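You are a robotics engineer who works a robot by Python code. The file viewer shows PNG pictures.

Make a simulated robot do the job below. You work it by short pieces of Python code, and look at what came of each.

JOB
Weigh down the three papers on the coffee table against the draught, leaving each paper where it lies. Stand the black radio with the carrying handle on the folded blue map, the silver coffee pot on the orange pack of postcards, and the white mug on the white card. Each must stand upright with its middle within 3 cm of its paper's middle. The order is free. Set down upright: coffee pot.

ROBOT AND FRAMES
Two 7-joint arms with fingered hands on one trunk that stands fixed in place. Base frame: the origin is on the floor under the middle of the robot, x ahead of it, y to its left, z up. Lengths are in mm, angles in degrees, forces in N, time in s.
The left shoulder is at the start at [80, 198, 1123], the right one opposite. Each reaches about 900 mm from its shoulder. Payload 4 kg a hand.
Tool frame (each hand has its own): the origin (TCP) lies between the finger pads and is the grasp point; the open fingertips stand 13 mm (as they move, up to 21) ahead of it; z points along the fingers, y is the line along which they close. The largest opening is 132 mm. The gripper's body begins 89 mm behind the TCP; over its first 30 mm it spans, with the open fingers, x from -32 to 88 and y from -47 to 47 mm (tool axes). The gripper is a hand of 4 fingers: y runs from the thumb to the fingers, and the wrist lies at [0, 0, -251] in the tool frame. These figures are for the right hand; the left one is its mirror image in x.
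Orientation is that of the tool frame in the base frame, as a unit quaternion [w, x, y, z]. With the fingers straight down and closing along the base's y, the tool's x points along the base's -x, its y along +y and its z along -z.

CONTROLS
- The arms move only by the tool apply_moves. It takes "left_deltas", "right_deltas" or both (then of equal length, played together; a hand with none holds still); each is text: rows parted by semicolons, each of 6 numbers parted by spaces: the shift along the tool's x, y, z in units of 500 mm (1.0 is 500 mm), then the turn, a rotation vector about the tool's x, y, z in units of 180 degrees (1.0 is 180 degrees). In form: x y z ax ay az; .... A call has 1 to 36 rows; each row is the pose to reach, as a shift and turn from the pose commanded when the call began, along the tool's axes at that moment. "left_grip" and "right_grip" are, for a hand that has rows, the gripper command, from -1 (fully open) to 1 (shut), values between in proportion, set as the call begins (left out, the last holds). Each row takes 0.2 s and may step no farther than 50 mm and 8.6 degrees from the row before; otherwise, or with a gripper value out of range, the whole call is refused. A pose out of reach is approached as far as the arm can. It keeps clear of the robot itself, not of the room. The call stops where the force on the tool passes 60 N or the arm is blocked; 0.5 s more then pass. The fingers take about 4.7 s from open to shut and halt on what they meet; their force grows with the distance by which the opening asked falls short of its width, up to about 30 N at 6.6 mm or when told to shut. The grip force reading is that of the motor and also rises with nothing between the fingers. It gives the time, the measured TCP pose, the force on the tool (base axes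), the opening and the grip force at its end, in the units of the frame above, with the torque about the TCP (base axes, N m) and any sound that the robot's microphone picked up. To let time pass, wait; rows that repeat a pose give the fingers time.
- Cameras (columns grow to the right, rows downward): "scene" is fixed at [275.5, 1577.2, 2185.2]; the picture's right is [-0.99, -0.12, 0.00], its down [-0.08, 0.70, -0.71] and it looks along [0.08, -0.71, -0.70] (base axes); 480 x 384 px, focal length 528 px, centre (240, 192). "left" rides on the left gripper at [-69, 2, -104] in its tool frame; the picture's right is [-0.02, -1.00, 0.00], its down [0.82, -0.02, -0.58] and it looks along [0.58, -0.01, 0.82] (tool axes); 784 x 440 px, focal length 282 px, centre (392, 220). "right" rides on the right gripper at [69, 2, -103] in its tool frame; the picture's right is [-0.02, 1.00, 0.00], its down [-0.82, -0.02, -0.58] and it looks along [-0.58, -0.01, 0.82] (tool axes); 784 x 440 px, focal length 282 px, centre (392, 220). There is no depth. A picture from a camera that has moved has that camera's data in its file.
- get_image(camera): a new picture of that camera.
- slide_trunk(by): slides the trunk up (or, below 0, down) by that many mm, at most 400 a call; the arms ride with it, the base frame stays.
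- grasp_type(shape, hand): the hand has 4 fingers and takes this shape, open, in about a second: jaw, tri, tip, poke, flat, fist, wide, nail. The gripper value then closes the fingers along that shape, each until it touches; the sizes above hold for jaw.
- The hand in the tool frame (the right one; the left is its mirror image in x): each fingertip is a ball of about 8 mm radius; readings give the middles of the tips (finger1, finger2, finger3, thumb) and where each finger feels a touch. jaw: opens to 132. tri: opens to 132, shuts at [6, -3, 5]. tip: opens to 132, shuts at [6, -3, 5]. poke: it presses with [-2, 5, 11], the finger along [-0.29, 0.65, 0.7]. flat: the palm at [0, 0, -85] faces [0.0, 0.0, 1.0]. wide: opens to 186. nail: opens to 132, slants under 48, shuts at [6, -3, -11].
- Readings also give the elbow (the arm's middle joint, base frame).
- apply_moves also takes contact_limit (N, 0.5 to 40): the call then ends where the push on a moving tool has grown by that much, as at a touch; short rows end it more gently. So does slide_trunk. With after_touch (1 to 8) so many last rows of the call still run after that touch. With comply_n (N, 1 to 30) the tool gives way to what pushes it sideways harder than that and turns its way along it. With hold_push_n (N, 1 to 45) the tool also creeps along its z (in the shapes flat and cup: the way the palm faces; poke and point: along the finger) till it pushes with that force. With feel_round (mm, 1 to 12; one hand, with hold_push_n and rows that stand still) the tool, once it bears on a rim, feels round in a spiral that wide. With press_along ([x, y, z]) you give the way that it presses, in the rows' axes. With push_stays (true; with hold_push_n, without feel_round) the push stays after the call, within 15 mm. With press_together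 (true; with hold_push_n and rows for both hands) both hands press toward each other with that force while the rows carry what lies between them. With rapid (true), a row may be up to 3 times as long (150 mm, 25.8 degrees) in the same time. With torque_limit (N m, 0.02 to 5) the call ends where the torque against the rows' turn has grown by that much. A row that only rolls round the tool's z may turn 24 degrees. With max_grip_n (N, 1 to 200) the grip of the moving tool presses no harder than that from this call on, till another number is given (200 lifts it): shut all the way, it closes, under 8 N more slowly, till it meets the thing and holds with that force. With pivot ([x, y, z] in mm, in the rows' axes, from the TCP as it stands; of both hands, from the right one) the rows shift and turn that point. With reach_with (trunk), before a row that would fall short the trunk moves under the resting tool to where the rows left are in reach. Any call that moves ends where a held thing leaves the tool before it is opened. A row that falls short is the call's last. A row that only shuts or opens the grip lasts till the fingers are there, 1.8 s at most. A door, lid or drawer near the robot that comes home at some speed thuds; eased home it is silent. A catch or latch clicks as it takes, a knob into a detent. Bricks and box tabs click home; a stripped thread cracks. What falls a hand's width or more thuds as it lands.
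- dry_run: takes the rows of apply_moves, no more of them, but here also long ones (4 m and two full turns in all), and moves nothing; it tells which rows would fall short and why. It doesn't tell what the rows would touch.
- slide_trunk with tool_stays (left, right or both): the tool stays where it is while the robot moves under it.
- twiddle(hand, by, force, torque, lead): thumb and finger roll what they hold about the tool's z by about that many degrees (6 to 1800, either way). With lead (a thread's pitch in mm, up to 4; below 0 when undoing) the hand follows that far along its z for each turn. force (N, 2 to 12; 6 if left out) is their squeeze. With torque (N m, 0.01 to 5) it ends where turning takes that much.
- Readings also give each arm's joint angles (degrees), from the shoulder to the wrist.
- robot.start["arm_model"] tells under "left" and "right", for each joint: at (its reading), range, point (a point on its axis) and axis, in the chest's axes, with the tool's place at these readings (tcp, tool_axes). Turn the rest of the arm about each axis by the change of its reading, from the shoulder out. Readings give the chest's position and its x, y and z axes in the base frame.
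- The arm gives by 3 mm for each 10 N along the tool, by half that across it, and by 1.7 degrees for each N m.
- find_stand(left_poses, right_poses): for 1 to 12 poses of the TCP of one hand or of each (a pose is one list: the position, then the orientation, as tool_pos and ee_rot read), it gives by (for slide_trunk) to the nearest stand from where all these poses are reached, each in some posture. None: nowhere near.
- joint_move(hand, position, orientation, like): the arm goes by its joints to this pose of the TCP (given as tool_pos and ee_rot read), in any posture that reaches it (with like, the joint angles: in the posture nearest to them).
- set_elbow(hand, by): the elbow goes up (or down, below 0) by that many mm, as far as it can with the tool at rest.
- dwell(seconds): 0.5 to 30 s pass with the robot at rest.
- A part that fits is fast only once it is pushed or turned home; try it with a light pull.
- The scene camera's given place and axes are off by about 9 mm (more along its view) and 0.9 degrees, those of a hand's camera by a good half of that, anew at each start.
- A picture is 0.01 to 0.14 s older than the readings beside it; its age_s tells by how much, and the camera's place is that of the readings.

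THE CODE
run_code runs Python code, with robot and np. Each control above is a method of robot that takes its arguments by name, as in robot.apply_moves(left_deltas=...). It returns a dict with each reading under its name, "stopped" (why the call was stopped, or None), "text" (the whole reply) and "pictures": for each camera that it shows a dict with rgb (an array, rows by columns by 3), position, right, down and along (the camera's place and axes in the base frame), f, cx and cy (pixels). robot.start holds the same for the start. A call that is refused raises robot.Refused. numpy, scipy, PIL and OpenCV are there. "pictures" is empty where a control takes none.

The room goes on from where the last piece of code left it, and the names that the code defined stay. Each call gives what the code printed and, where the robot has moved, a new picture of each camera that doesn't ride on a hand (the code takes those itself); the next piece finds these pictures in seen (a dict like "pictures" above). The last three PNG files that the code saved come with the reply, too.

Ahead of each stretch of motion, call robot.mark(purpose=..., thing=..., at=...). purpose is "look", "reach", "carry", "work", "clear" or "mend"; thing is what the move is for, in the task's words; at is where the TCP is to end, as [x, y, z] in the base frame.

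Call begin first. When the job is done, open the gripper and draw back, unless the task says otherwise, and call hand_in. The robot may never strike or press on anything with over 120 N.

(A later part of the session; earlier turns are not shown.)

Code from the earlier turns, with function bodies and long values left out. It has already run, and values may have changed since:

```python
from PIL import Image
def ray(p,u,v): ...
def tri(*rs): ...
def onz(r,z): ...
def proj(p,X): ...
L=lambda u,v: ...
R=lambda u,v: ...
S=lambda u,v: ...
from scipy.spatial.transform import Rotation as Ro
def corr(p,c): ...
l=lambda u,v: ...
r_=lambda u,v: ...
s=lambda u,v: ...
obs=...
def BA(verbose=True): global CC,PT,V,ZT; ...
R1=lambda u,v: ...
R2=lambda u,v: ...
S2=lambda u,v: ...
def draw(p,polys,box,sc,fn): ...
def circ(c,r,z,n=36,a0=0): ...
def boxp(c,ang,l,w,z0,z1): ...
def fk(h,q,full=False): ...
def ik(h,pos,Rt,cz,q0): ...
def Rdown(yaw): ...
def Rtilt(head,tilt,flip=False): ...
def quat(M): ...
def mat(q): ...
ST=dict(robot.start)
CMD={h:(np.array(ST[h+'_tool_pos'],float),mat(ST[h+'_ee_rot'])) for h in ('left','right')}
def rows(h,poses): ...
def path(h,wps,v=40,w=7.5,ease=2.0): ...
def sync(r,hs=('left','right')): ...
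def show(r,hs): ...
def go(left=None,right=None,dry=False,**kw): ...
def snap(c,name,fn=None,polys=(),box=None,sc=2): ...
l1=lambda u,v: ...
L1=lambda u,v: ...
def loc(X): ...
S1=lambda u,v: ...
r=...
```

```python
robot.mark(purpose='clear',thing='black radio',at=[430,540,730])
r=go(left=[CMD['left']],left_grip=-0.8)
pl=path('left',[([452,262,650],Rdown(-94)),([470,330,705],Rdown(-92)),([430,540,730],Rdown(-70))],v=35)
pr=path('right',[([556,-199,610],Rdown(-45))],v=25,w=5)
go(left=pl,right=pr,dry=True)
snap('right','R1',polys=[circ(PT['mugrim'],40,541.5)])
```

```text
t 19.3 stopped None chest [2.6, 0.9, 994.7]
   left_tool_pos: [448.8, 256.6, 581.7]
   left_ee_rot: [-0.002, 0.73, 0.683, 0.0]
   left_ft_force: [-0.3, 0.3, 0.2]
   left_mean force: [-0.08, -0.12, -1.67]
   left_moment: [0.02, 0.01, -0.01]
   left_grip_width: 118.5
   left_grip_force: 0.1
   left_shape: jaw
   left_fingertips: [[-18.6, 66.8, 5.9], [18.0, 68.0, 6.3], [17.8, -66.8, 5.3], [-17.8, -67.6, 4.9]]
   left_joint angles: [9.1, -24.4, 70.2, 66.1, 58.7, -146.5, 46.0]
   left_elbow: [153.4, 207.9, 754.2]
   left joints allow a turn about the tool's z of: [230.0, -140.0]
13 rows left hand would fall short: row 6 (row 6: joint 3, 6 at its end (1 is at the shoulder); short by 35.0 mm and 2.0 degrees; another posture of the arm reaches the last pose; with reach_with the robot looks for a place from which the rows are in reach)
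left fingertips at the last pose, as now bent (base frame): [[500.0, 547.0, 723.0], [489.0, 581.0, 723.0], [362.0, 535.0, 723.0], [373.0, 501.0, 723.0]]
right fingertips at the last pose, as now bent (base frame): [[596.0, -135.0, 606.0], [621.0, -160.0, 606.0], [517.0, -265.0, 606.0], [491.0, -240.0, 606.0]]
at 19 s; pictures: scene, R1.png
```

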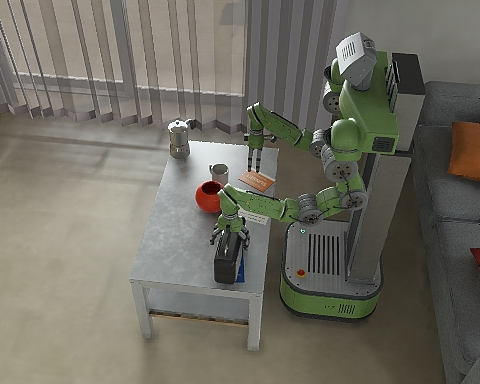

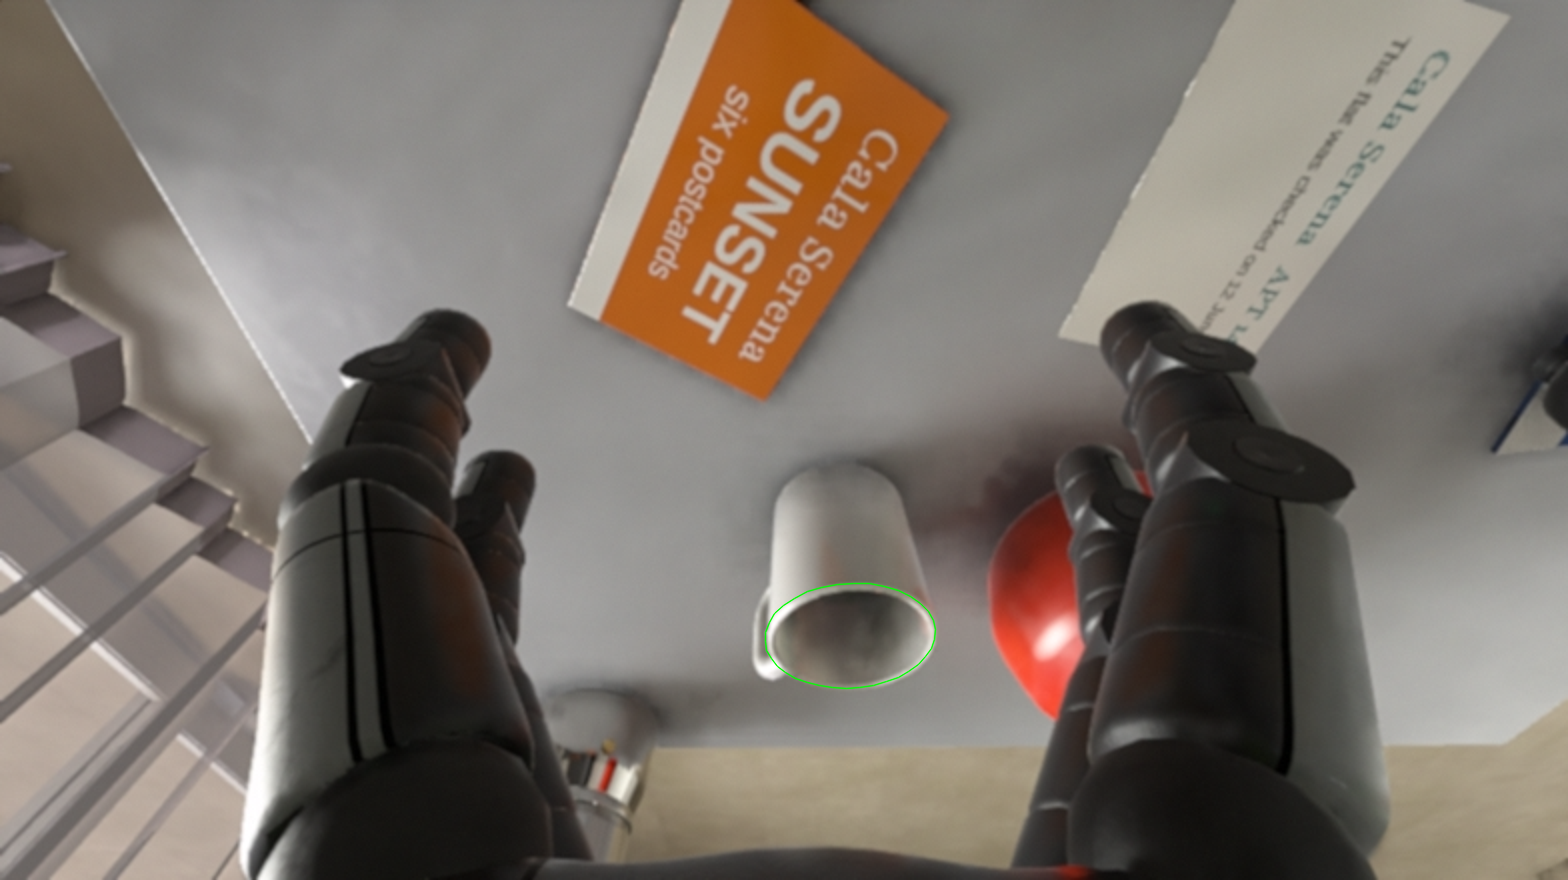

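```python
def lean(head,t): return Ro.from_rotvec(np.radians(t)*np.array([np.sin(np.radians(head)),-np.cos(np.radians(head)),0])).as_matrix()
pl=path('left',[([451,272,640],Rdown(-94)),([461,400,672],lean(86,8)@Rdown(-94)),([470,580,730],lean(60,25)@Rdown(-85))],v=35)
pr=path('right',[([556,-199,610],Rdown(-45))],v=20,w=4.5)
d=robot.dry_run(left_deltas=rows('left',pl));print(d['text'])
if 'every row' in d['text']:
    robot.mark(purpose='clear',thing='black radio',at=[470,580,730])
    go(left=pl)
    robot.mark(purpose='reach',thing='white mug',at=[556,-199,510])
    go(right=path('right',[([556,-199,610],Rdown(-45))],v=30,w=6.5),right_grip=-0.7)
    snap('right','R2',polys=[circ(PT['mugrim'],40,541.5)])
```

```text
every row is in reach
left fingertips at the last pose, as now bent (base frame): [[539.0, 569.0, 734.0], [536.0, 602.0, 746.0], [405.0, 597.0, 714.0], [408.0, 563.0, 701.0]]
t 22.4 stopped None chest [1.5, 1.5, 991.7]
   left_tool_pos: [469.4, 581.1, 728.4]
   left_ee_rot: [-0.047, 0.661, 0.719, 0.209]
   left_ft_force: [0.7, 0.3, 0.4]
   left_moment: [-0.02, 0.02, 0.02]
   left_grip_width: 120.0
   left_grip_force: 0.1
   left_shape: jaw
   left_fingertips: [[-18.6, 66.8, 5.9], [18.0, 68.0, 6.3], [17.8, -66.3, 6.1], [-17.8, -67.6, 4.9]]
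   left_joint angles: [41.0, 2.7, 68.8, 55.0, 38.4, -129.0, 6.8]
   left_elbow: [216.6, 313.3, 806.1]
   left joints allow a turn about the tool's z of: [190.0, -170.0]
t 25.2 stopped None chest [2.7, 1.6, 993.5]
   right_tool_pos: [557.0, -201.2, 610.5]
   right_ee_rot: [-0.001, 0.382, 0.924, -0.001]
   right_ft_force: [-0.4, 0.0, -1.0]
   right_moment: [0.04, -0.03, 0.01]
   right_grip_width: 111.5
   right_grip_force: 0.1
   right_shape: jaw
   right_fingertips: [[17.6, 63.8, 4.9], [-18.4, 63.7, 4.4], [-17.5, -64.4, 5.7], [17.2, -64.1, 5.2]]
   right_joint angles: [0.3, 5.6, 55.3, 52.3, 118.8, 149.2, 73.4]
   right_elbow: [261.9, -200.3, 774.6]
   right joints allow a turn about the tool's z of: [110.0, -260.0]
at 25 s; pictures: scene, R2.png
```

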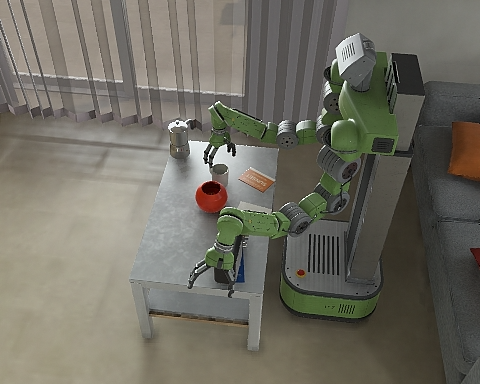

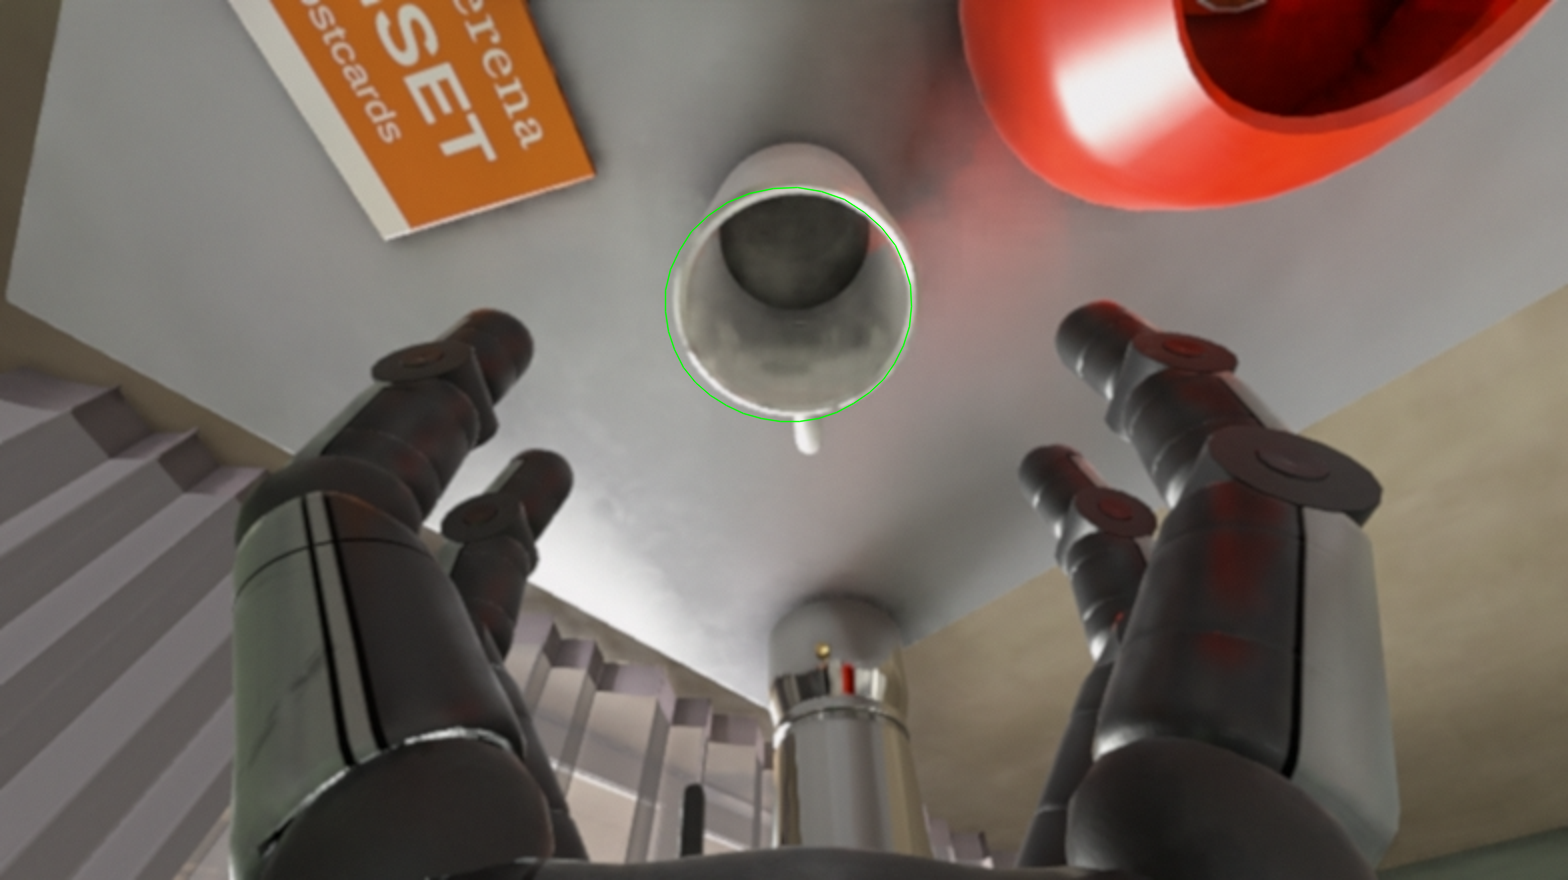

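```python
r1=lambda u,v:('R1',u/2,v/2);r2=lambda u,v:('R2',u/2,v/2)
obs['post1'].append(r1(949,117));obs['post2']+=[r1(765,402),r2(596,174)];obs['post3']+=[r1(568,303),r2(386,239)]
obs['card1'].append(r1(1510,17));obs['card3'].append(r1(1059,335));obs['tab4'].append(r2(6,298))
obs['map3'].append(('L2',1309/2,266/2));obs['tab2'].append(('L3',158/2,473/2))
obs['valve']=[('R0',240+413/5,160+708/5),r1(608,746),r2(823,651)]
BA()
Rr=lambda u,v:ray(V['R2'],u/2,v/2)
for z in (539,541,543):
    q=np.array([onz(Rr(*a),z) for a in [(672,300),(916,300),(795,187),(793,418)]]);print(z,q.mean(0),np.linalg.norm(q[0]-q[1]),np.linalg.norm(q[2]-q[3]),(q[2]+q[3])/2)
print('vase edge',[onz(Rr(*a),525) for a in [(962,30),(985,110),(1050,185),(1150,210),(1300,188)]])
```

```text
cost 19.967556339299332 ZT 449.267669969402
[[ 1.08 -0.45  4.87 -0.2   0.45 -0.66]
 [ 3.53  0.22 -0.85 -0.32 -0.24 -0.29]
 [-1.7  -0.91 -0.8   0.55  0.1  -0.39]]
card1 [323.4  35.8 449.9] [[-0.4, 0.2], [1.0, -0.3], [-0.3, 0.4], [-1.0, -0.1]]
card2 [468.2   1.4 449.8] [[-0.3, -0.2], [-0.1, 0.5]]
card3 [445.6 -94.3 449.8] [[-0.2, 0.1], [0.1, -0.3], [0.2, 0.0], [-0.3, 0.5]]
card4 [301.  -60.8 449.8] [[-0.0, -0.2], [0.3, -0.0]]
post1 [ 351.2 -162.1  451.9] [[0.7, -0.4], [0.8, -0.7], [-0.1, 0.0]]
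post2 [ 478.1 -238.5  453.1] [[0.4, 0.4], [0.1, -0.4], [-0.2, 0.3]]
post3 [ 424.4 -328.6  452.4] [[0.2, -0.9], [0.2, 0.7], [-0.3, 0.3]]
post4 [ 298.6 -248.6  453.3] [[-0.4, -0.2], [0.0, -0.9]]
map1 [410.9 145.  452.4] [[0.2, -0.3], [0.3, -0.3], [-0.1, -0.2]]
map2 [518.5 160.7 453.1] [[0.0, 0.1], [0.1, -0.0]]
map3 [487.6 366.2 452.2] [[0.0, -0.1], [-0.9, 0.1], [0.6, 0.1]]
map4 [379.9 350.7 453.2] [[0.5, 0.2], [-0.1, -0.5], [0.1, 0.8]]
tab1 [304.1 393.8 449.3] [[-0.1, -0.2], [0.1, 0.4], [-0.1, -0.3]]
tab2 [836.2 390.9 449.2] [[-0.0, -0.1], [0.5, -0.2], [-0.3, 0.3]]
tab3 [ 834.4 -494.3  449.3] [[-0.0, -0.0]]
tab4 [ 300.4 -489.2  449.3] [[-0.2, 0.2], [-0.1, 0.1]]
potknob [ 788.1 -385.7  640.5] [[-0.2, 0.2], [0.0, 0.4]]
mugrim [ 556.9 -199.3  540.3] [[-0.0, 0.0], [0.0, 0.0]]
valve [ 744.4 -362.   493.6] [[-0.1, -0.1], [0.1, 0.1], [0.0, -0.0]]
card [384.6 -29.5 449.8]
post [ 388.1 -244.4  452.7]
map [449.2 255.7 452.7]
539 [ 556.125 -198.425  539.   ] 78.71016452784228 78.99297437114267 [ 558.1  -200.45  539.  ]
541 [ 555.55 -197.9   541.  ] 77.78997364699383 78.07278655203751 [ 557.5 -199.9  541. ]
543 [ 555.   -197.35  543.  ] 76.86982502907108 77.15471469715894 [ 556.95 -199.3   543.  ]
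vase edge [array([ 537.3, -114.3,  525. ]), array([ 557.5, -120.8,  525. ]), array([ 588.9, -118.4,  525. ]), array([ 618.2, -100.3,  525. ]), array([645.2, -65.1, 525. ])]
at 25 s; pictures: none, as the robot has not moved
```

```python
r=go(right=path('right',[([557,-199.5,517],Rdown(-45))],v=22,ease=1.5),right_grip=-0.58)
if not r['stopped'] and np.linalg.norm(r['right_ft_force'])<3:
    r=go(right=[CMD['right']],right_grip=1,max_grip_n=18)
snap('right','R3')
```

```text
t 26.8 stopped None chest [2.8, 1.6, 993.5]
   right_tool_pos: [557.4, -200.1, 519.2]
   right_ee_rot: [-0.002, 0.382, 0.924, -0.001]
   right_ft_force: [0.4, -0.2, -0.9]
   right_moment: [0.0, 0.0, -0.02]
   right_grip_width: 101.3
   right_grip_force: 0.0
   right_shape: jaw
   right_fingertips: [[18.2, 59.9, 5.0], [-18.4, 59.8, 5.0], [-18.3, -60.2, 5.1], [17.8, -60.3, 5.0]]
   right_joint angles: [0.4, 9.2, 36.1, 58.1, 132.8, 130.2, 87.4]
   right_elbow: [251.4, -197.3, 734.5]
   right joints allow a turn about the tool's z of: [90.0, -270.0]
t 29.3 stopped None chest [2.9, 1.6, 993.5]
   right_tool_pos: [556.9, -199.6, 519.3]
   right_ee_rot: [-0.001, 0.382, 0.924, -0.001]
   right_ft_force: [0.2, 0.5, 0.1]
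   right_mean force: [0.06, 0.07, 0.1]
   right_moment: [-0.03, -0.03, 0.03]
   right_grip_width: 62.0
   right_grip_force: 17.8
   right_shape: jaw
   right_fingertips: [[17.5, 39.5, 5.2], [-18.0, 39.9, 5.4], [-18.0, -39.5, 5.1], [18.8, -38.5, 5.1]]
   right_touch: [[15.9, 35.8, 5.0], [-16.8, 35.5, 4.8], [-16.2, -33.9, 4.9], [17.2, -34.1, 4.8]]
   right_joint angles: [0.3, 9.0, 36.1, 58.3, 132.9, 130.0, 87.5]
   right_elbow: [251.0, -197.4, 736.8]
   right joints allow a turn about the tool's z of: [90.0, -270.0]
at 29 s; pictures: scene, R3.png
```

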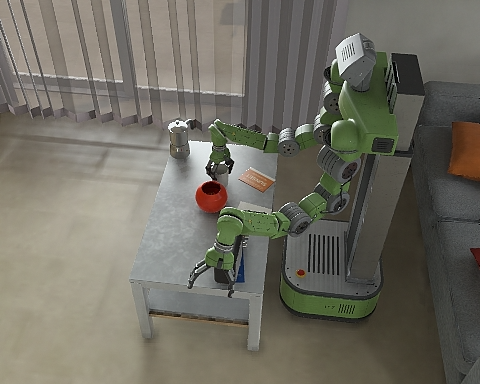

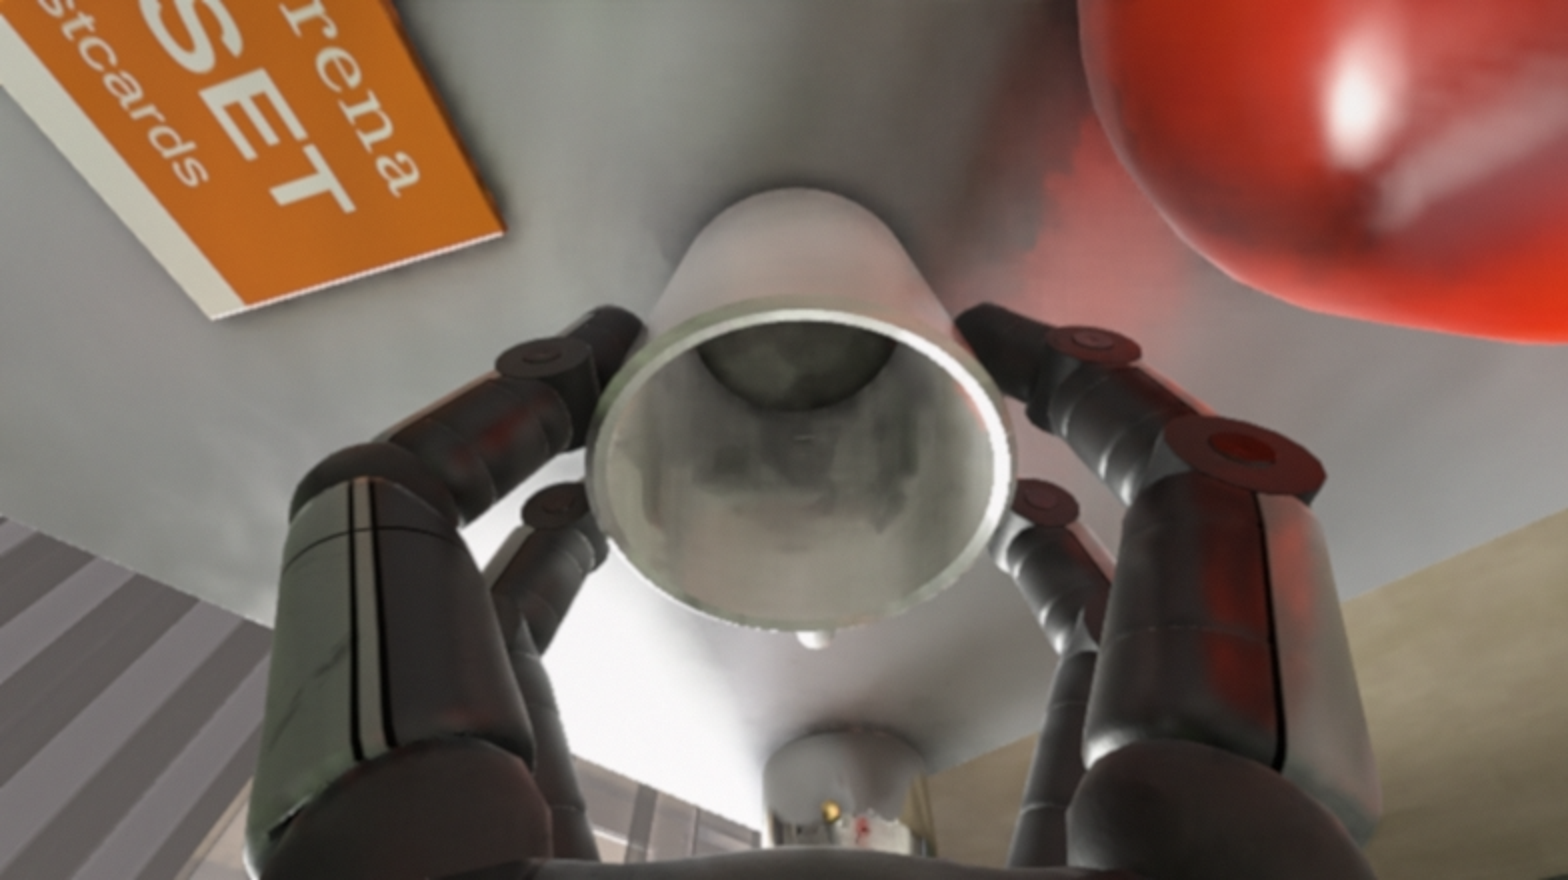

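```python
pr=path('right',[([552,-201,550],Rdown(-45)),([440,-160,560],Rdown(-45)),([385,-29.5,540],Rdown(-45))],v=25)
d=robot.dry_run(right_deltas=rows('right',pr));print(d['text'])
if 'every row' in d['text']:
    robot.mark(purpose='carry',thing='white mug',at=[385,-29.5,520])
    r=go(right=pr)
    snap('right','R4',polys=[[PT['card'+str(i)] for i in (1,2,3,4,1)],circ((385,-29.5),38,450)])
```

```text
every row is in reach
right fingertips at the last pose, as now bent (base frame): [[401.0, 10.0, 536.0], [426.0, -15.0, 536.0], [370.0, -71.0, 536.0], [344.0, -45.0, 536.0]]
t 32.9 stopped None chest [1.3, 1.0, 996.2]
   right_tool_pos: [384.6, -31.4, 541.0]
   right_ee_rot: [-0.001, 0.382, 0.924, -0.001]
   right_ft_force: [-0.3, -0.4, -3.2]
   right_moment: [0.03, 0.0, 0.0]
   right_grip_width: 61.5
   right_grip_force: 17.9
   right_shape: jaw
   right_fingertips: [[17.5, 39.5, 5.2], [-18.0, 39.9, 5.4], [-18.7, -38.1, 4.6], [19.5, -38.3, 5.2]]
   right_touch: [[16.6, 35.6, 4.8], [-15.9, 34.0, 5.3], [-15.6, -33.6, 5.2], [16.8, -33.3, 4.9]]
   right_joint angles: [-28.8, -20.5, 48.7, 84.9, 119.0, 149.0, 102.7]
   right_elbow: [128.0, -170.3, 707.4]
   right joints allow a turn about the tool's z of: [80.0, -290.0]
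at 33 s; pictures: scene, R4.png
```

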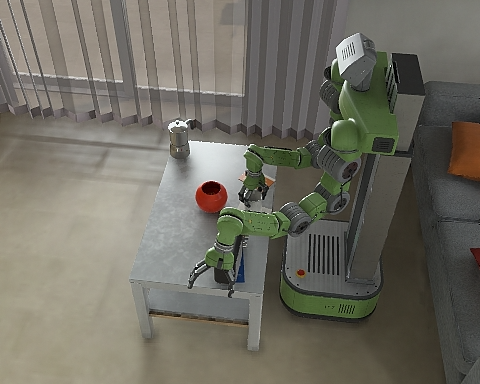

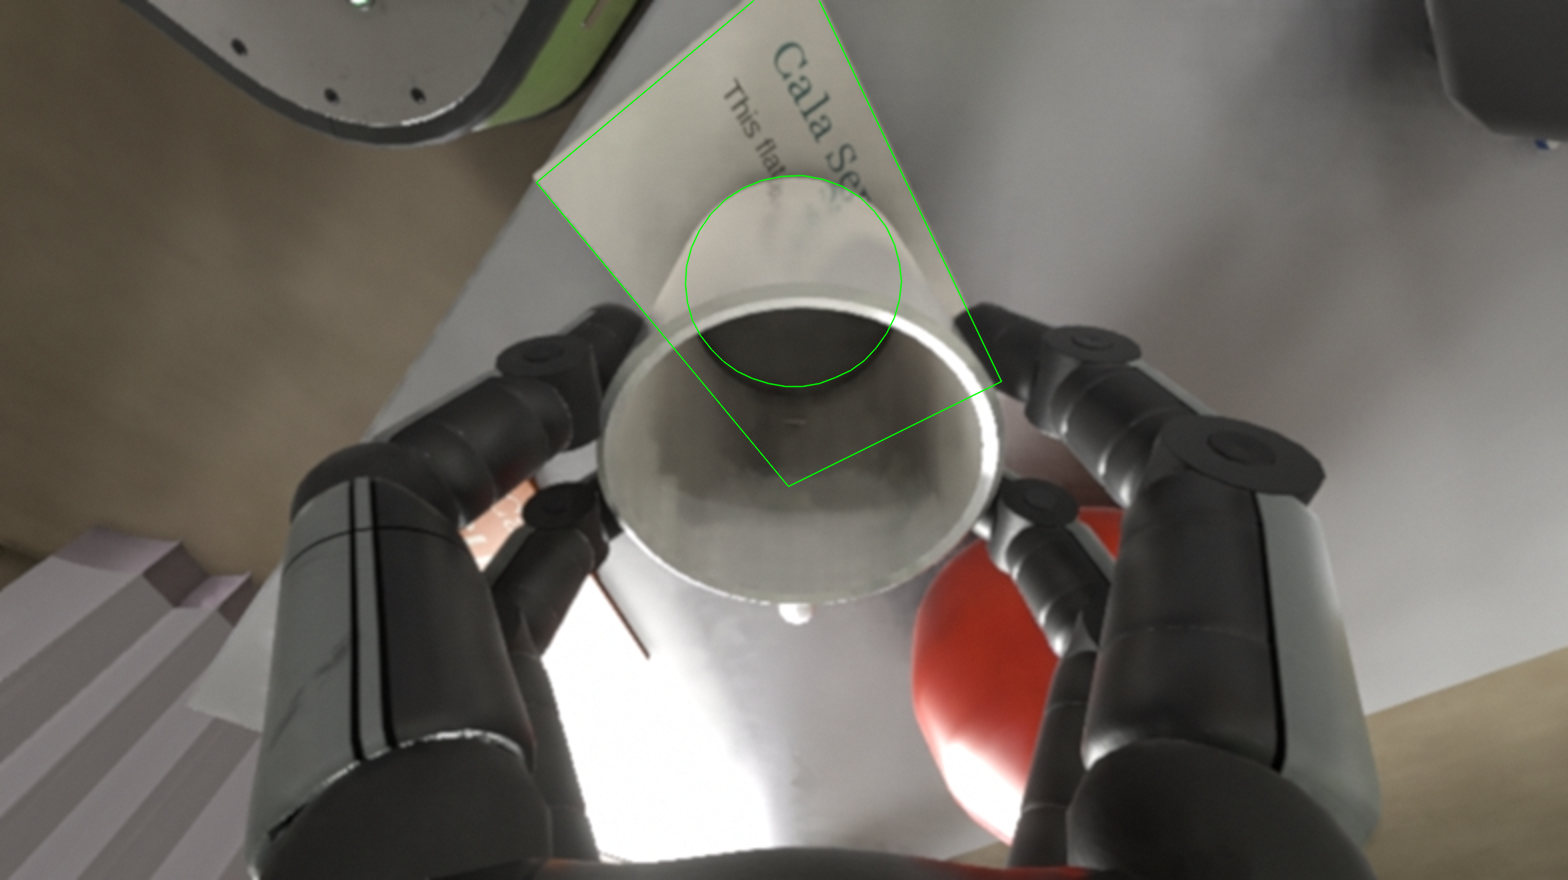

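```python
r=go(right=[(np.array([385.5,-29.5,z]),Rdown(-45)) for z in (537,534,531.5,529.5,527.5,526,524.5,523,521.5,520,518.5,517)],contact_limit=3.5)
p=snap('right','R5',polys=[[PT['card'+str(i)] for i in (1,2,3,4,1)],circ((385,-29.5),38,450),circ((385,-29.5),39,541)])
```

```text
t 35.2 stopped stopped in row 9 (right hand): the force on the tool changed by as much as was asked; the commanded pose now lies on the row's line, as far along as the tool got chest [1.1, 1.1, 996.2]
   right_tool_pos: [385.0, -30.9, 525.9]
   right_ee_rot: [-0.001, 0.382, 0.924, -0.001]
   right_ft_force: [0.2, 0.3, -2.0]
   right_moment: [0.01, -0.02, 0.0]
   right_grip_width: 61.6
   right_grip_force: 17.9
   right_shape: jaw
   right_fingertips: [[17.5, 39.5, 5.2], [-18.0, 39.9, 5.4], [-18.7, -38.1, 4.6], [19.5, -38.3, 5.2]]
   right_touch: [[15.4, 36.6, 4.9], [-16.1, 35.7, 5.1], [-16.1, -33.5, 5.3], [16.9, -35.0, 4.2]]
   right_joint angles: [-28.7, -18.9, 44.5, 85.8, 122.0, 145.3, 105.6]
   right_elbow: [124.7, -172.6, 701.5]
   right joints allow a turn about the tool's z of: [80.0, -290.0]
   stopped in row 9 (right hand): the force on the tool changed by as much as was asked; the commanded pose now lies on the row's line, as far along as the tool got
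at 35 s; pictures: scene, R5.png
```

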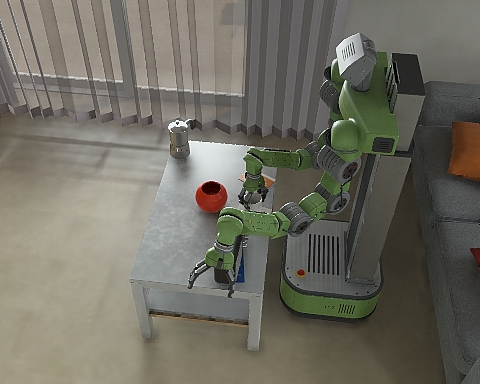

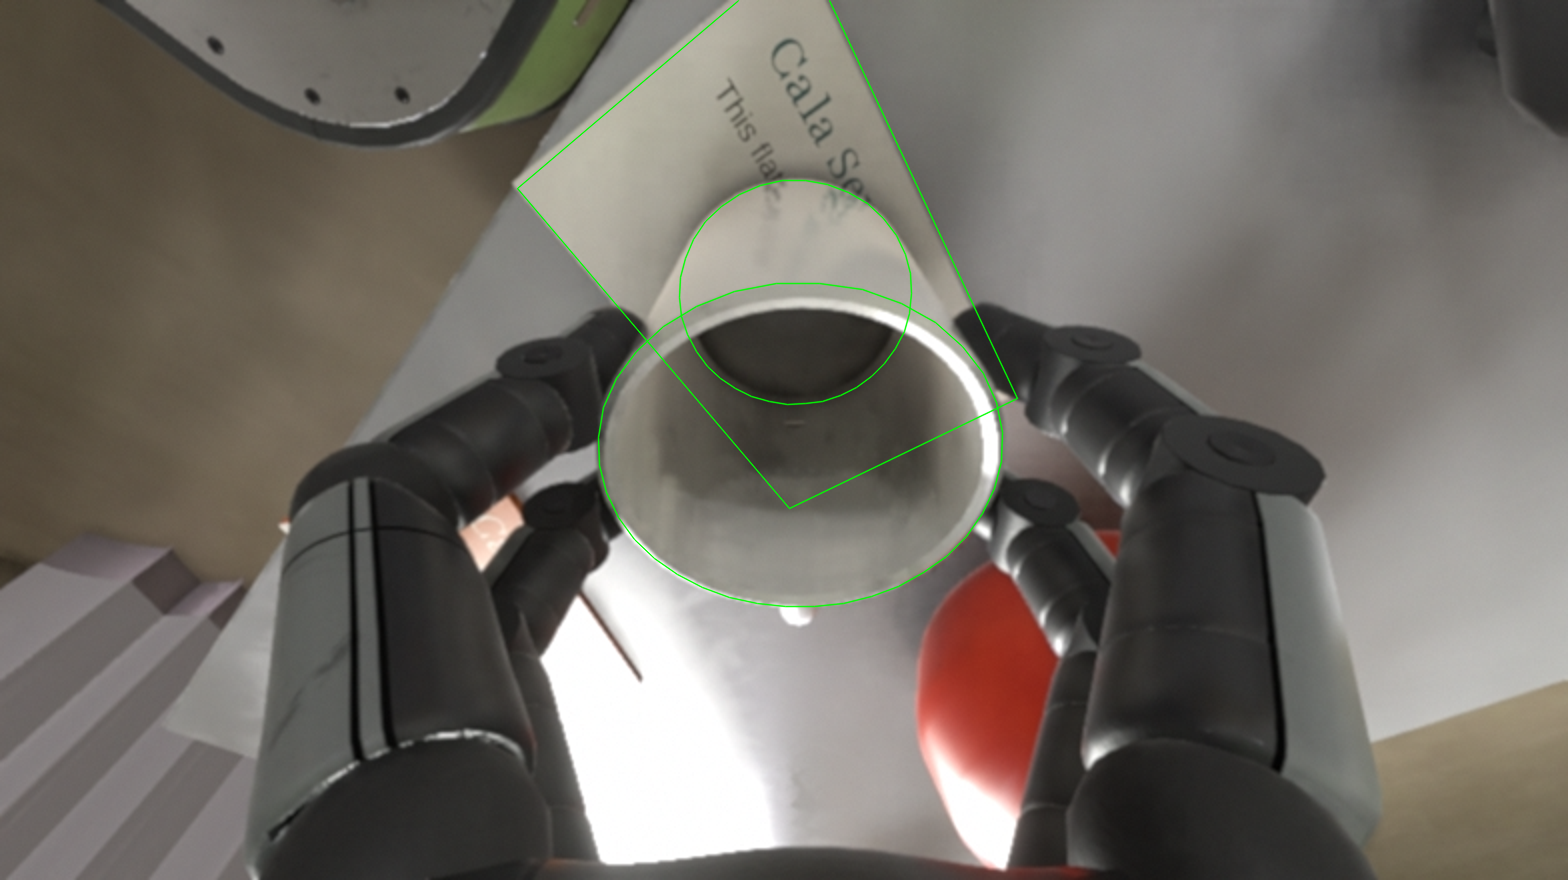

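```python
robot.mark(purpose='clear',thing='white mug',at=[390,-35,580])
r=go(right=[CMD['right']],right_grip=-0.65,max_grip_n=200)
r3=lambda u,v:('R3',u/2,v/2)
obs['post2'].append(r3(505,233));obs['post3'].append(r3(212,319));obs['valve'].append(r3(830,810));obs['card4']+=[('R4',533/2,176/2),('R5',511/2,183/2)]
obs['hbot']=[r2(694,790),('S0',155+452/12,110+228/12)]
BA()
d=PT['hbot']-PT['potknob'];print('handle az',np.degrees(np.arctan2(d[1],d[0])),np.hypot(d[0],d[1]))
d=PT['valve']-PT['potknob'];print('valve az',np.degrees(np.arctan2(d[1],d[0])),np.hypot(d[0],d[1]))
c=PT['potknob']
M=[circ(c,50,450,8,-112.5),circ(c,44,525),circ(c,46,612,8,-112.5)]
draw(V['R2'],M,(320,280,500,440),6,'a.png');draw(V['R0'],M,(250,270,370,420),7,'b.png')
acc=np.mean([robot.get_image(camera='scene')['pictures']['scene']['rgb'].astype(float) for i in range(4)],0).astype(np.uint8)
Image.fromarray(acc).crop((160,112,200,165)).resize((800,1060),Image.BICUBIC).save('c.png')
```

```text
t 37.0 stopped None chest [1.1, 1.1, 996.2]
   right_tool_pos: [384.6, -31.4, 525.4]
   right_ee_rot: [-0.001, 0.382, 0.924, -0.001]
   right_ft_force: [0.9, 1.0, 0.9]
   right_mean force: [-0.14, 0.21, -0.14]
   right_moment: [-0.01, -0.01, 0.0]
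   right_grip_width: 108.5
   right_grip_force: 0.1
   right_shape: jaw
   right_fingertips: [[17.8, 63.0, 4.2], [-18.3, 62.2, 5.7], [-18.0, -61.8, 5.1], [18.0, -62.9, 5.0]]
   right_joint angles: [-28.7, -19.0, 44.4, 86.0, 122.1, 145.1, 105.7]
   right_elbow: [121.1, -174.6, 699.6]
   right joints allow a turn about the tool's z of: [80.0, -290.0]
cost 23.882522306918503 ZT 448.942016964488
[[ 0.89  0.17  2.97 -0.19  0.47 -0.53]
 [ 2.4   0.31 -0.72 -0.33 -0.24 -0.18]
 [-1.03 -1.15 -1.16  0.56  0.07 -0.4 ]]
card1 [323.   36.6 449.6] [[-0.3, 0.2], [1.1, -0.3], [-0.3, 0.5], [-1.1, -0.1]]
card2 [467.9   2.  449.5] [[-0.3, -0.2], [-0.1, 0.5]]
card3 [445.2 -93.8 449.5] [[-0.3, -0.1], [0.1, -0.4], [0.2, 0.1], [-0.4, 0.4]]
card4 [299.3 -60.  449.4] [[-0.4, 0.5], [0.5, 0.0], [-0.4, 0.7], [0.5, -0.3]]
post1 [ 350.7 -161.5  451.8] [[0.7, -0.7], [0.9, -0.8], [-0.1, -0.1]]
post2 [ 478.5 -238.2  452.3] [[0.3, 0.7], [-0.0, -0.2], [0.1, 0.6], [-0.3, -0.4]]
post3 [ 424.3 -328.4  451.7] [[0.2, -0.8], [0.2, 0.6], [-0.0, 0.4], [-0.2, -0.0]]
post4 [ 297.6 -248.4  453. ] [[-0.4, -0.3], [0.0, -1.0]]
map1 [410.7 145.8 452.1] [[0.2, -0.2], [0.3, -0.2], [-0.0, -0.2]]
map2 [518.3 161.3 452.8] [[0.0, 0.1], [0.1, 0.0]]
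map3 [488.2 366.6 451.8] [[-0.0, -0.1], [-0.9, 0.2], [0.6, 0.0]]
map4 [380.1 351.5 452.7] [[0.5, 0.1], [-0.1, -0.5], [0.2, 0.9]]
tab1 [304.4 394.7 449. ] [[-0.1, -0.3], [0.1, 0.4], [0.0, -0.3]]
tab2 [837.2 390.4 448.9] [[-0.0, -0.1], [0.5, -0.3], [-0.3, 0.4]]
tab3 [ 834.7 -494.3  448.9] [[0.0, -0.0]]
tab4 [ 299.8 -489.3  448.9] [[-0.3, 0.1], [-0.2, 0.0]]
potknob [ 786.6 -384.9  641.2] [[-0.3, 0.2], [0.0, 0.5]]
mugrim [ 556.1 -198.9  540.8] [[0.0, -0.0], [-0.0, -0.0]]
valve [ 745.3 -362.4  492.3] [[-0.3, -0.3], [-0.1, -0.5], [-0.2, -0.4], [0.5, 0.6]]
hbot [ 733.  -467.   547.4] [[0.1, -0.1], [0.1, -0.2]]
card [383.8 -28.8 449.5]
post [ 387.8 -244.1  452.2]
map [449.3 256.3 452.4]
handle az -123.13319096387875 98.08475255181415
valve az 151.51466299610763 47.04799467329892
at 37 s; pictures: scene, a.png, b.png, c.png
```

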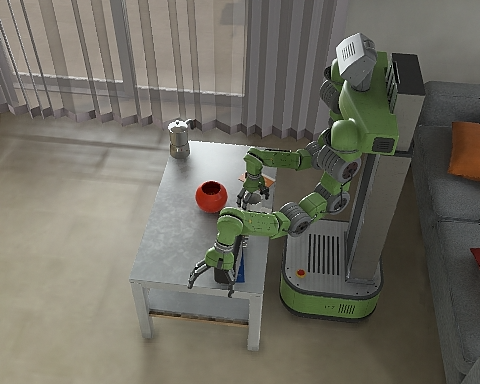

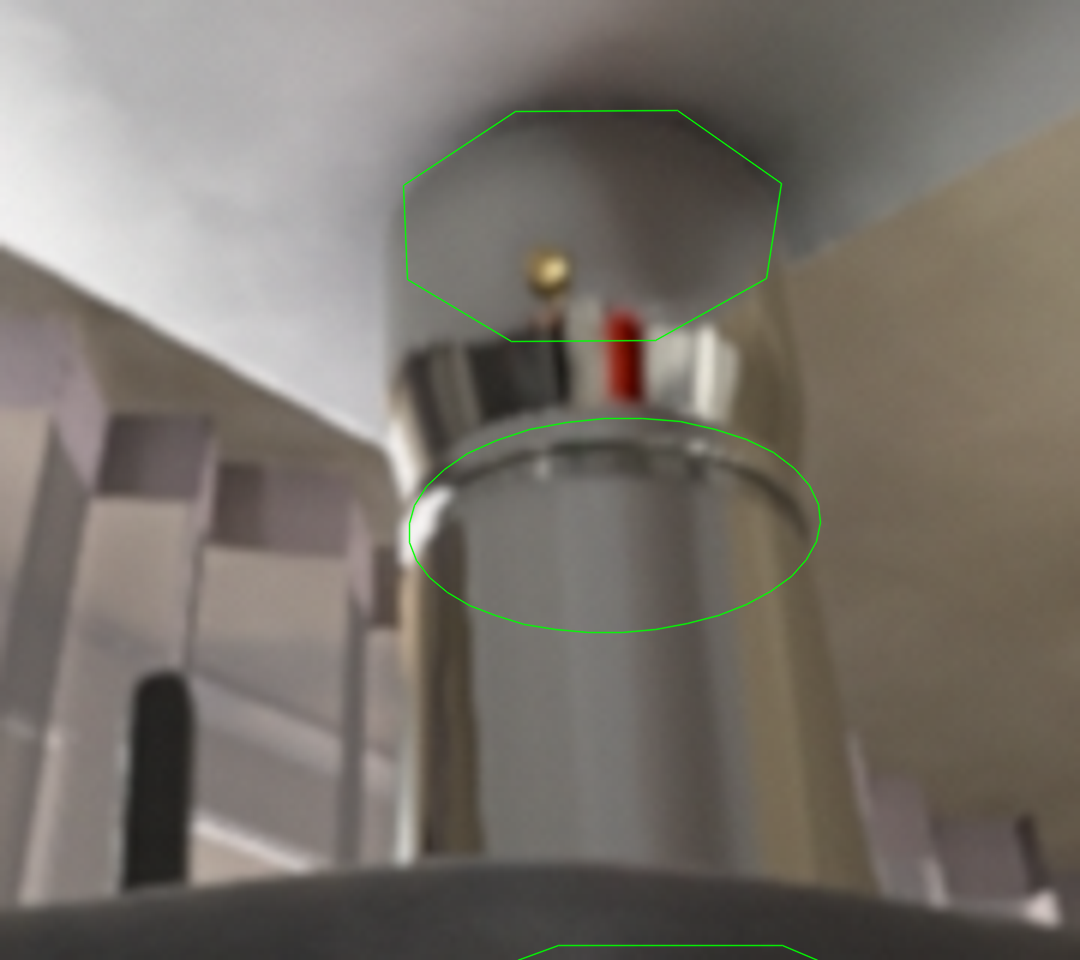

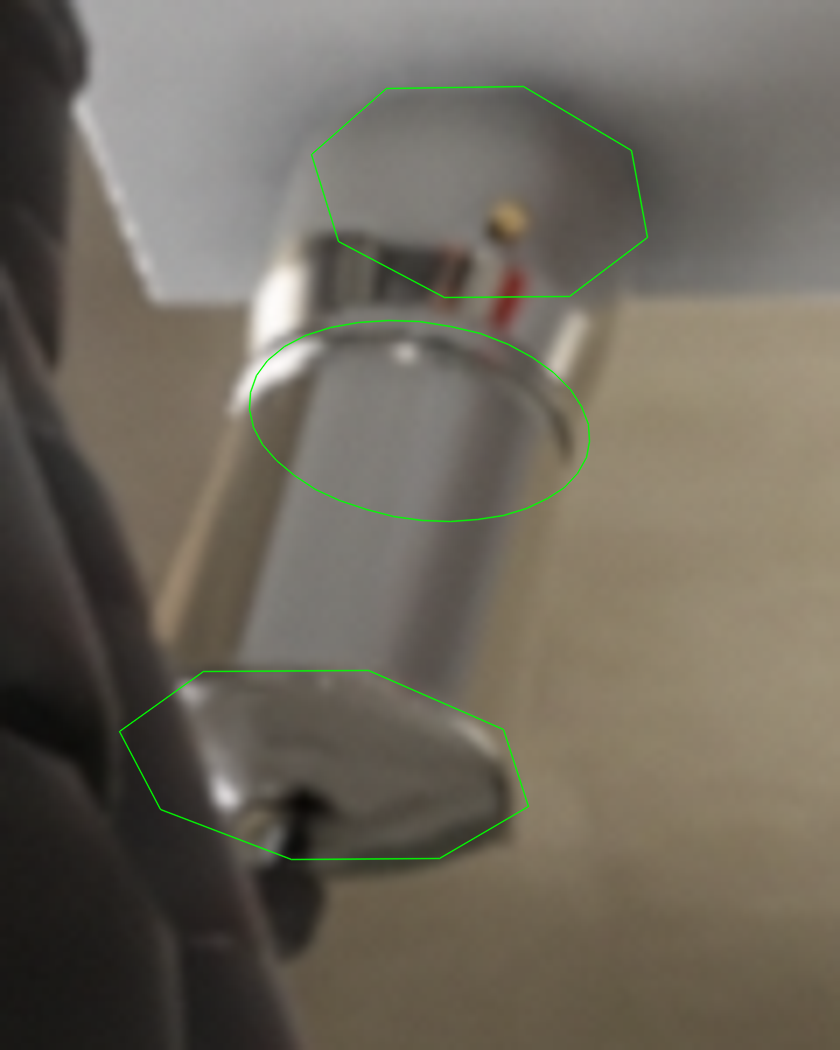

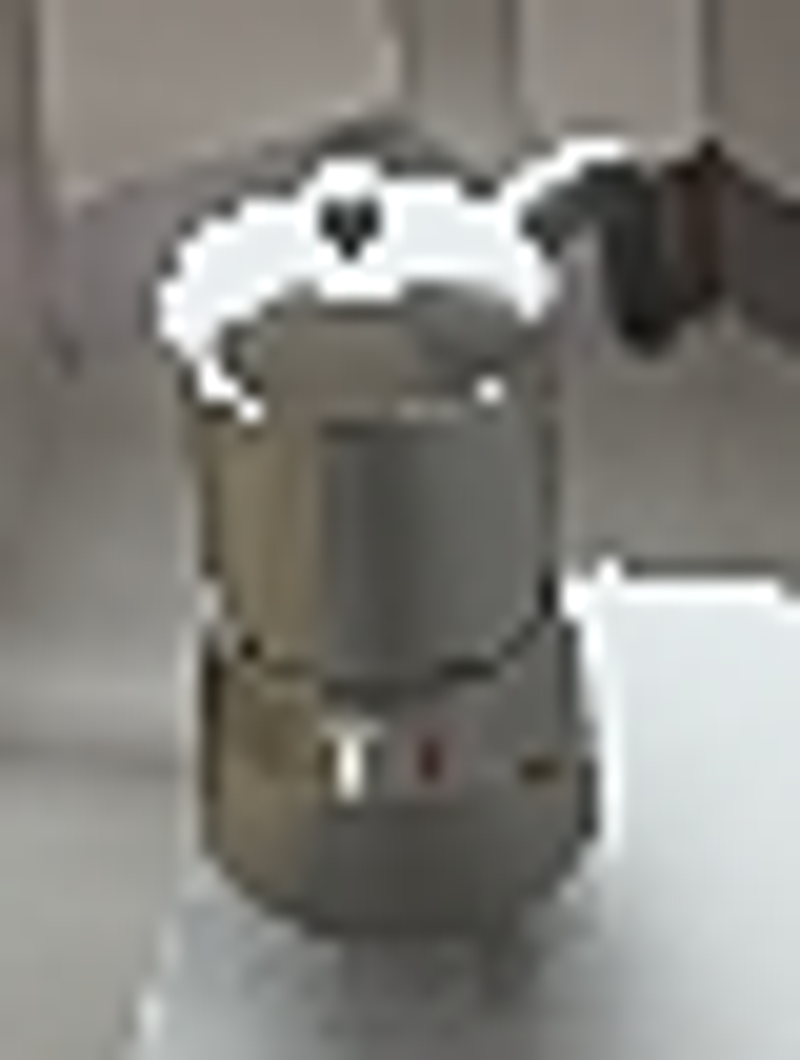

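```python
HD,TL=-54.5,65
Rg=Rtilt(HD,TL);zg=Rg[:,2];pc=np.array([788,-387,561.])
G=pc-5*zg;PRE=G-105*zg;DZ=np.array([0,0,115.])
PL=np.array([388,-244,565.])-5*zg
print(G,PRE,PL)
pr=path('right',[([392,-40,578],Rdown(-45)),([500,-165,660],Rtilt(-50,28)),(PRE+DZ,Rg)],v=38,w=6.5)
go(right=pr,dry=True)
hz=np.array([zg[0],zg[1],0])/np.hypot(zg[0],zg[1])
more=[(G+DZ,Rg),(G+DZ+[0,0,40],Rg)]+[(G+(PL-G)*k+DZ+[0,0,40],Rg) for k in (.25,.5,.75,1)]+[(PL+DZ,Rg),(PL+DZ-50*zg,Rg),(PL+DZ-70*zg+[0,0,60],Rg),(PL+DZ-70*zg+[0,0,140],Rg)]
go(right=pr+more,dry=True)
q=np.array(ST['right_joint angles'])
for p,Rm in pr[::3]+more:
    q,e=ik('right',p,Rm,995,q);pts=fk('right',q,True)[2]+[2,0,995];print(np.round(p),q,e,'elbow',pts[3].round(),'wrist',pts[5].round())
```

```text
[ 785.36852195 -383.31080383  563.11309131] [ 730.10748282 -305.83768428  607.48800879] [ 385.36852195 -240.31080383  567.11309131]
16 rows every row is in reach
right fingertips at the last pose, as now bent (base frame): [[780.0, -267.0, 705.0], [787.0, -280.0, 738.0], [686.0, -352.0, 737.0], [677.0, -340.0, 705.0]]
26 rows right hand would fall short: row 26 (row 26: joint 2, 3, 6 at its end (1 is at the shoulder); short by 40.0 mm and 0.0 degrees; the last pose is in reach with the trunk moved by -50.0 mm; with reach_with the robot looks for a place from which the rows are in reach)
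right fingertips at the last pose, as now bent (base frame): [[397.0, -150.0, 833.0], [405.0, -163.0, 866.0], [304.0, -235.0, 865.0], [295.0, -223.0, 833.0]]
[386. -32. 538.] [-29. -20.  48.  85. 120. 148. 103.] 0.0 elbow [ 128. -172.  706.] wrist [386. -29. 792.]
[417. -72. 614.] [-27. -28.  71.  76. 103. 156.  92.] 0.0 elbow [ 136. -169.  749.] wrist [390. -40. 865.]
[ 486. -152.  654.] [-21. -23.  69.  76.  98. 144.  91.] 0.0 elbow [ 156. -169.  750.] wrist [415. -69. 881.]
[ 569. -218.  687.] [-16. -10.  60.  71.  98. 125.  99.] 0.0 elbow [ 199. -164.  750.] wrist [468. -86. 876.]
[ 663. -275.  713.] [-11.   6.  48.  61. 100. 103. 113.] 0.0 elbow [ 252. -164.  759.] wrist [ 539. -108.  855.]
[ 730. -306.  722.] [ -8.  21.  36.  50.  97.  88. 127.] 0.0 elbow [ 299. -167.  777.] wrist [ 599. -125.  833.]
[ 785. -383.  678.] [  0.  38.  19.  35. 102.  70. 141.] 0.0 elbow [ 345. -197.  802.] wrist [ 651. -197.  777.]
[ 785. -383.  718.] [  0.  37.  25.  38. 103.  74. 134.] 0.0 elbow [ 347. -197.  814.] wrist [ 654. -197.  832.]
[ 685. -348.  719.] [ -4.   9.  41.  62. 101.  88. 120.] 0.0 elbow [ 259. -185.  749.] wrist [ 554. -164.  830.]
[ 585. -312.  720.] [-11. -13.  49.  81.  94.  98. 114.] 0.0 elbow [ 170. -180.  717.] wrist [ 452. -125.  824.]
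[ 485. -276.  721.] [-21. -32.  53.  97.  83. 111. 112.] 0.0 elbow [  86. -196.  709.] wrist [353. -93. 821.]
[ 385. -240.  722.] [-40. -49.  58. 108.  63. 131. 109.] 0.0 elbow [  31. -239.  725.] wrist [252. -54. 831.]
[ 385. -240.  682.] [-40. -48.  52. 106.  67. 128. 118.] 0.0 elbow [  22. -247.  718.] wrist [251. -55. 789.]
[ 359. -203.  703.] [-51. -52.  63. 100.  50. 147. 107.] 0.0 elbow [  40. -248.  734.] wrist [227. -16. 810.]
[ 349. -189.  772.] [-55. -63.  85.  94.  34. 161.  91.] 0.0 elbow [  50. -241.  777.] wrist [217.  -3. 878.]
[ 349. -189.  852.] [-54. -63.  95.  96.  26. 164.  75.] 8.0 elbow [  63. -222.  796.] wrist [217.  -9. 955.]
at 37 s; pictures: scene
```

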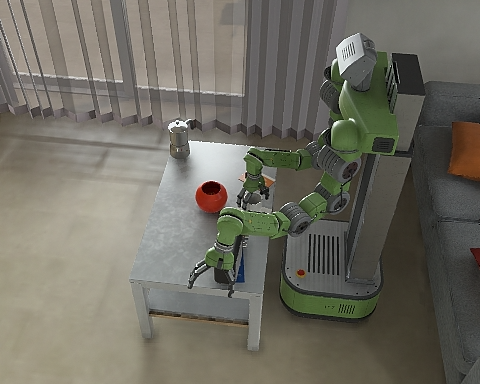

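```python
robot.mark(purpose='reach',thing='silver coffee pot',at=[float(v) for v in G.round()])
r=go(right=pr,right_grip=-0.8)
def potM(c,a=-122,dz=0):
    e=np.array([np.cos(np.radians(a)),np.sin(np.radians(a)),0]);c0=np.array([c[0],c[1],dz])
    return [circ(c,51,450+dz,8,a),circ(c,43,530+dz),circ(c,47,612+dz,8,a),[c0+47*e+[0,0,605],c0+90*e+[0,0,605],c0+98*e+[0,0,547]]]
snap('right','R6',polys=potM(pc))
if not r['stopped']:
    r=robot.slide_trunk(by=-115);ST.update(r);sync(r);show(r,['right'])
    snap('right','R7',polys=potM(pc))
```

```text
t 40.6 stopped None chest [2.9, 0.5, 994.3]
   right_tool_pos: [730.5, -305.3, 722.9]
   right_ee_rot: [0.478, 0.386, 0.75, -0.247]
   right_ft_force: [-0.5, 0.1, -0.6]
   right_moment: [0.02, 0.02, -0.01]
   right_grip_width: 118.4
   right_grip_force: 0.0
   right_shape: jaw
   right_fingertips: [[18.8, 68.7, 4.3], [-18.1, 67.2, 5.2], [-17.9, -67.1, 4.8], [18.6, -68.4, 5.3]]
   right_joint angles: [-8.5, 23.2, 29.3, 56.3, 96.8, 89.9, 124.3]
   right_elbow: [296.5, -167.6, 766.5]
   right joints allow a turn about the tool's z of: [50.0, -310.0]
t 42.5 stopped None chest [2.6, 0.0, 881.1]
   right_tool_pos: [728.3, -305.4, 608.9]
   right_ee_rot: [0.478, 0.387, 0.749, -0.246]
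   right_ft_force: [0.9, -0.1, -0.3]
   right_moment: [-0.02, -0.02, -0.02]
   right_grip_width: 118.4
   right_grip_force: 0.2
   right_shape: jaw
   right_fingertips: [[18.8, 68.7, 4.3], [-18.1, 67.2, 5.2], [-17.9, -67.1, 4.8], [18.6, -68.4, 5.3]]
   right_joint angles: [-8.5, 23.1, 29.0, 56.8, 97.0, 89.6, 124.3]
   right_elbow: [296.5, -165.6, 651.5]
at 43 s; pictures: scene, R6.png, R7.png
```

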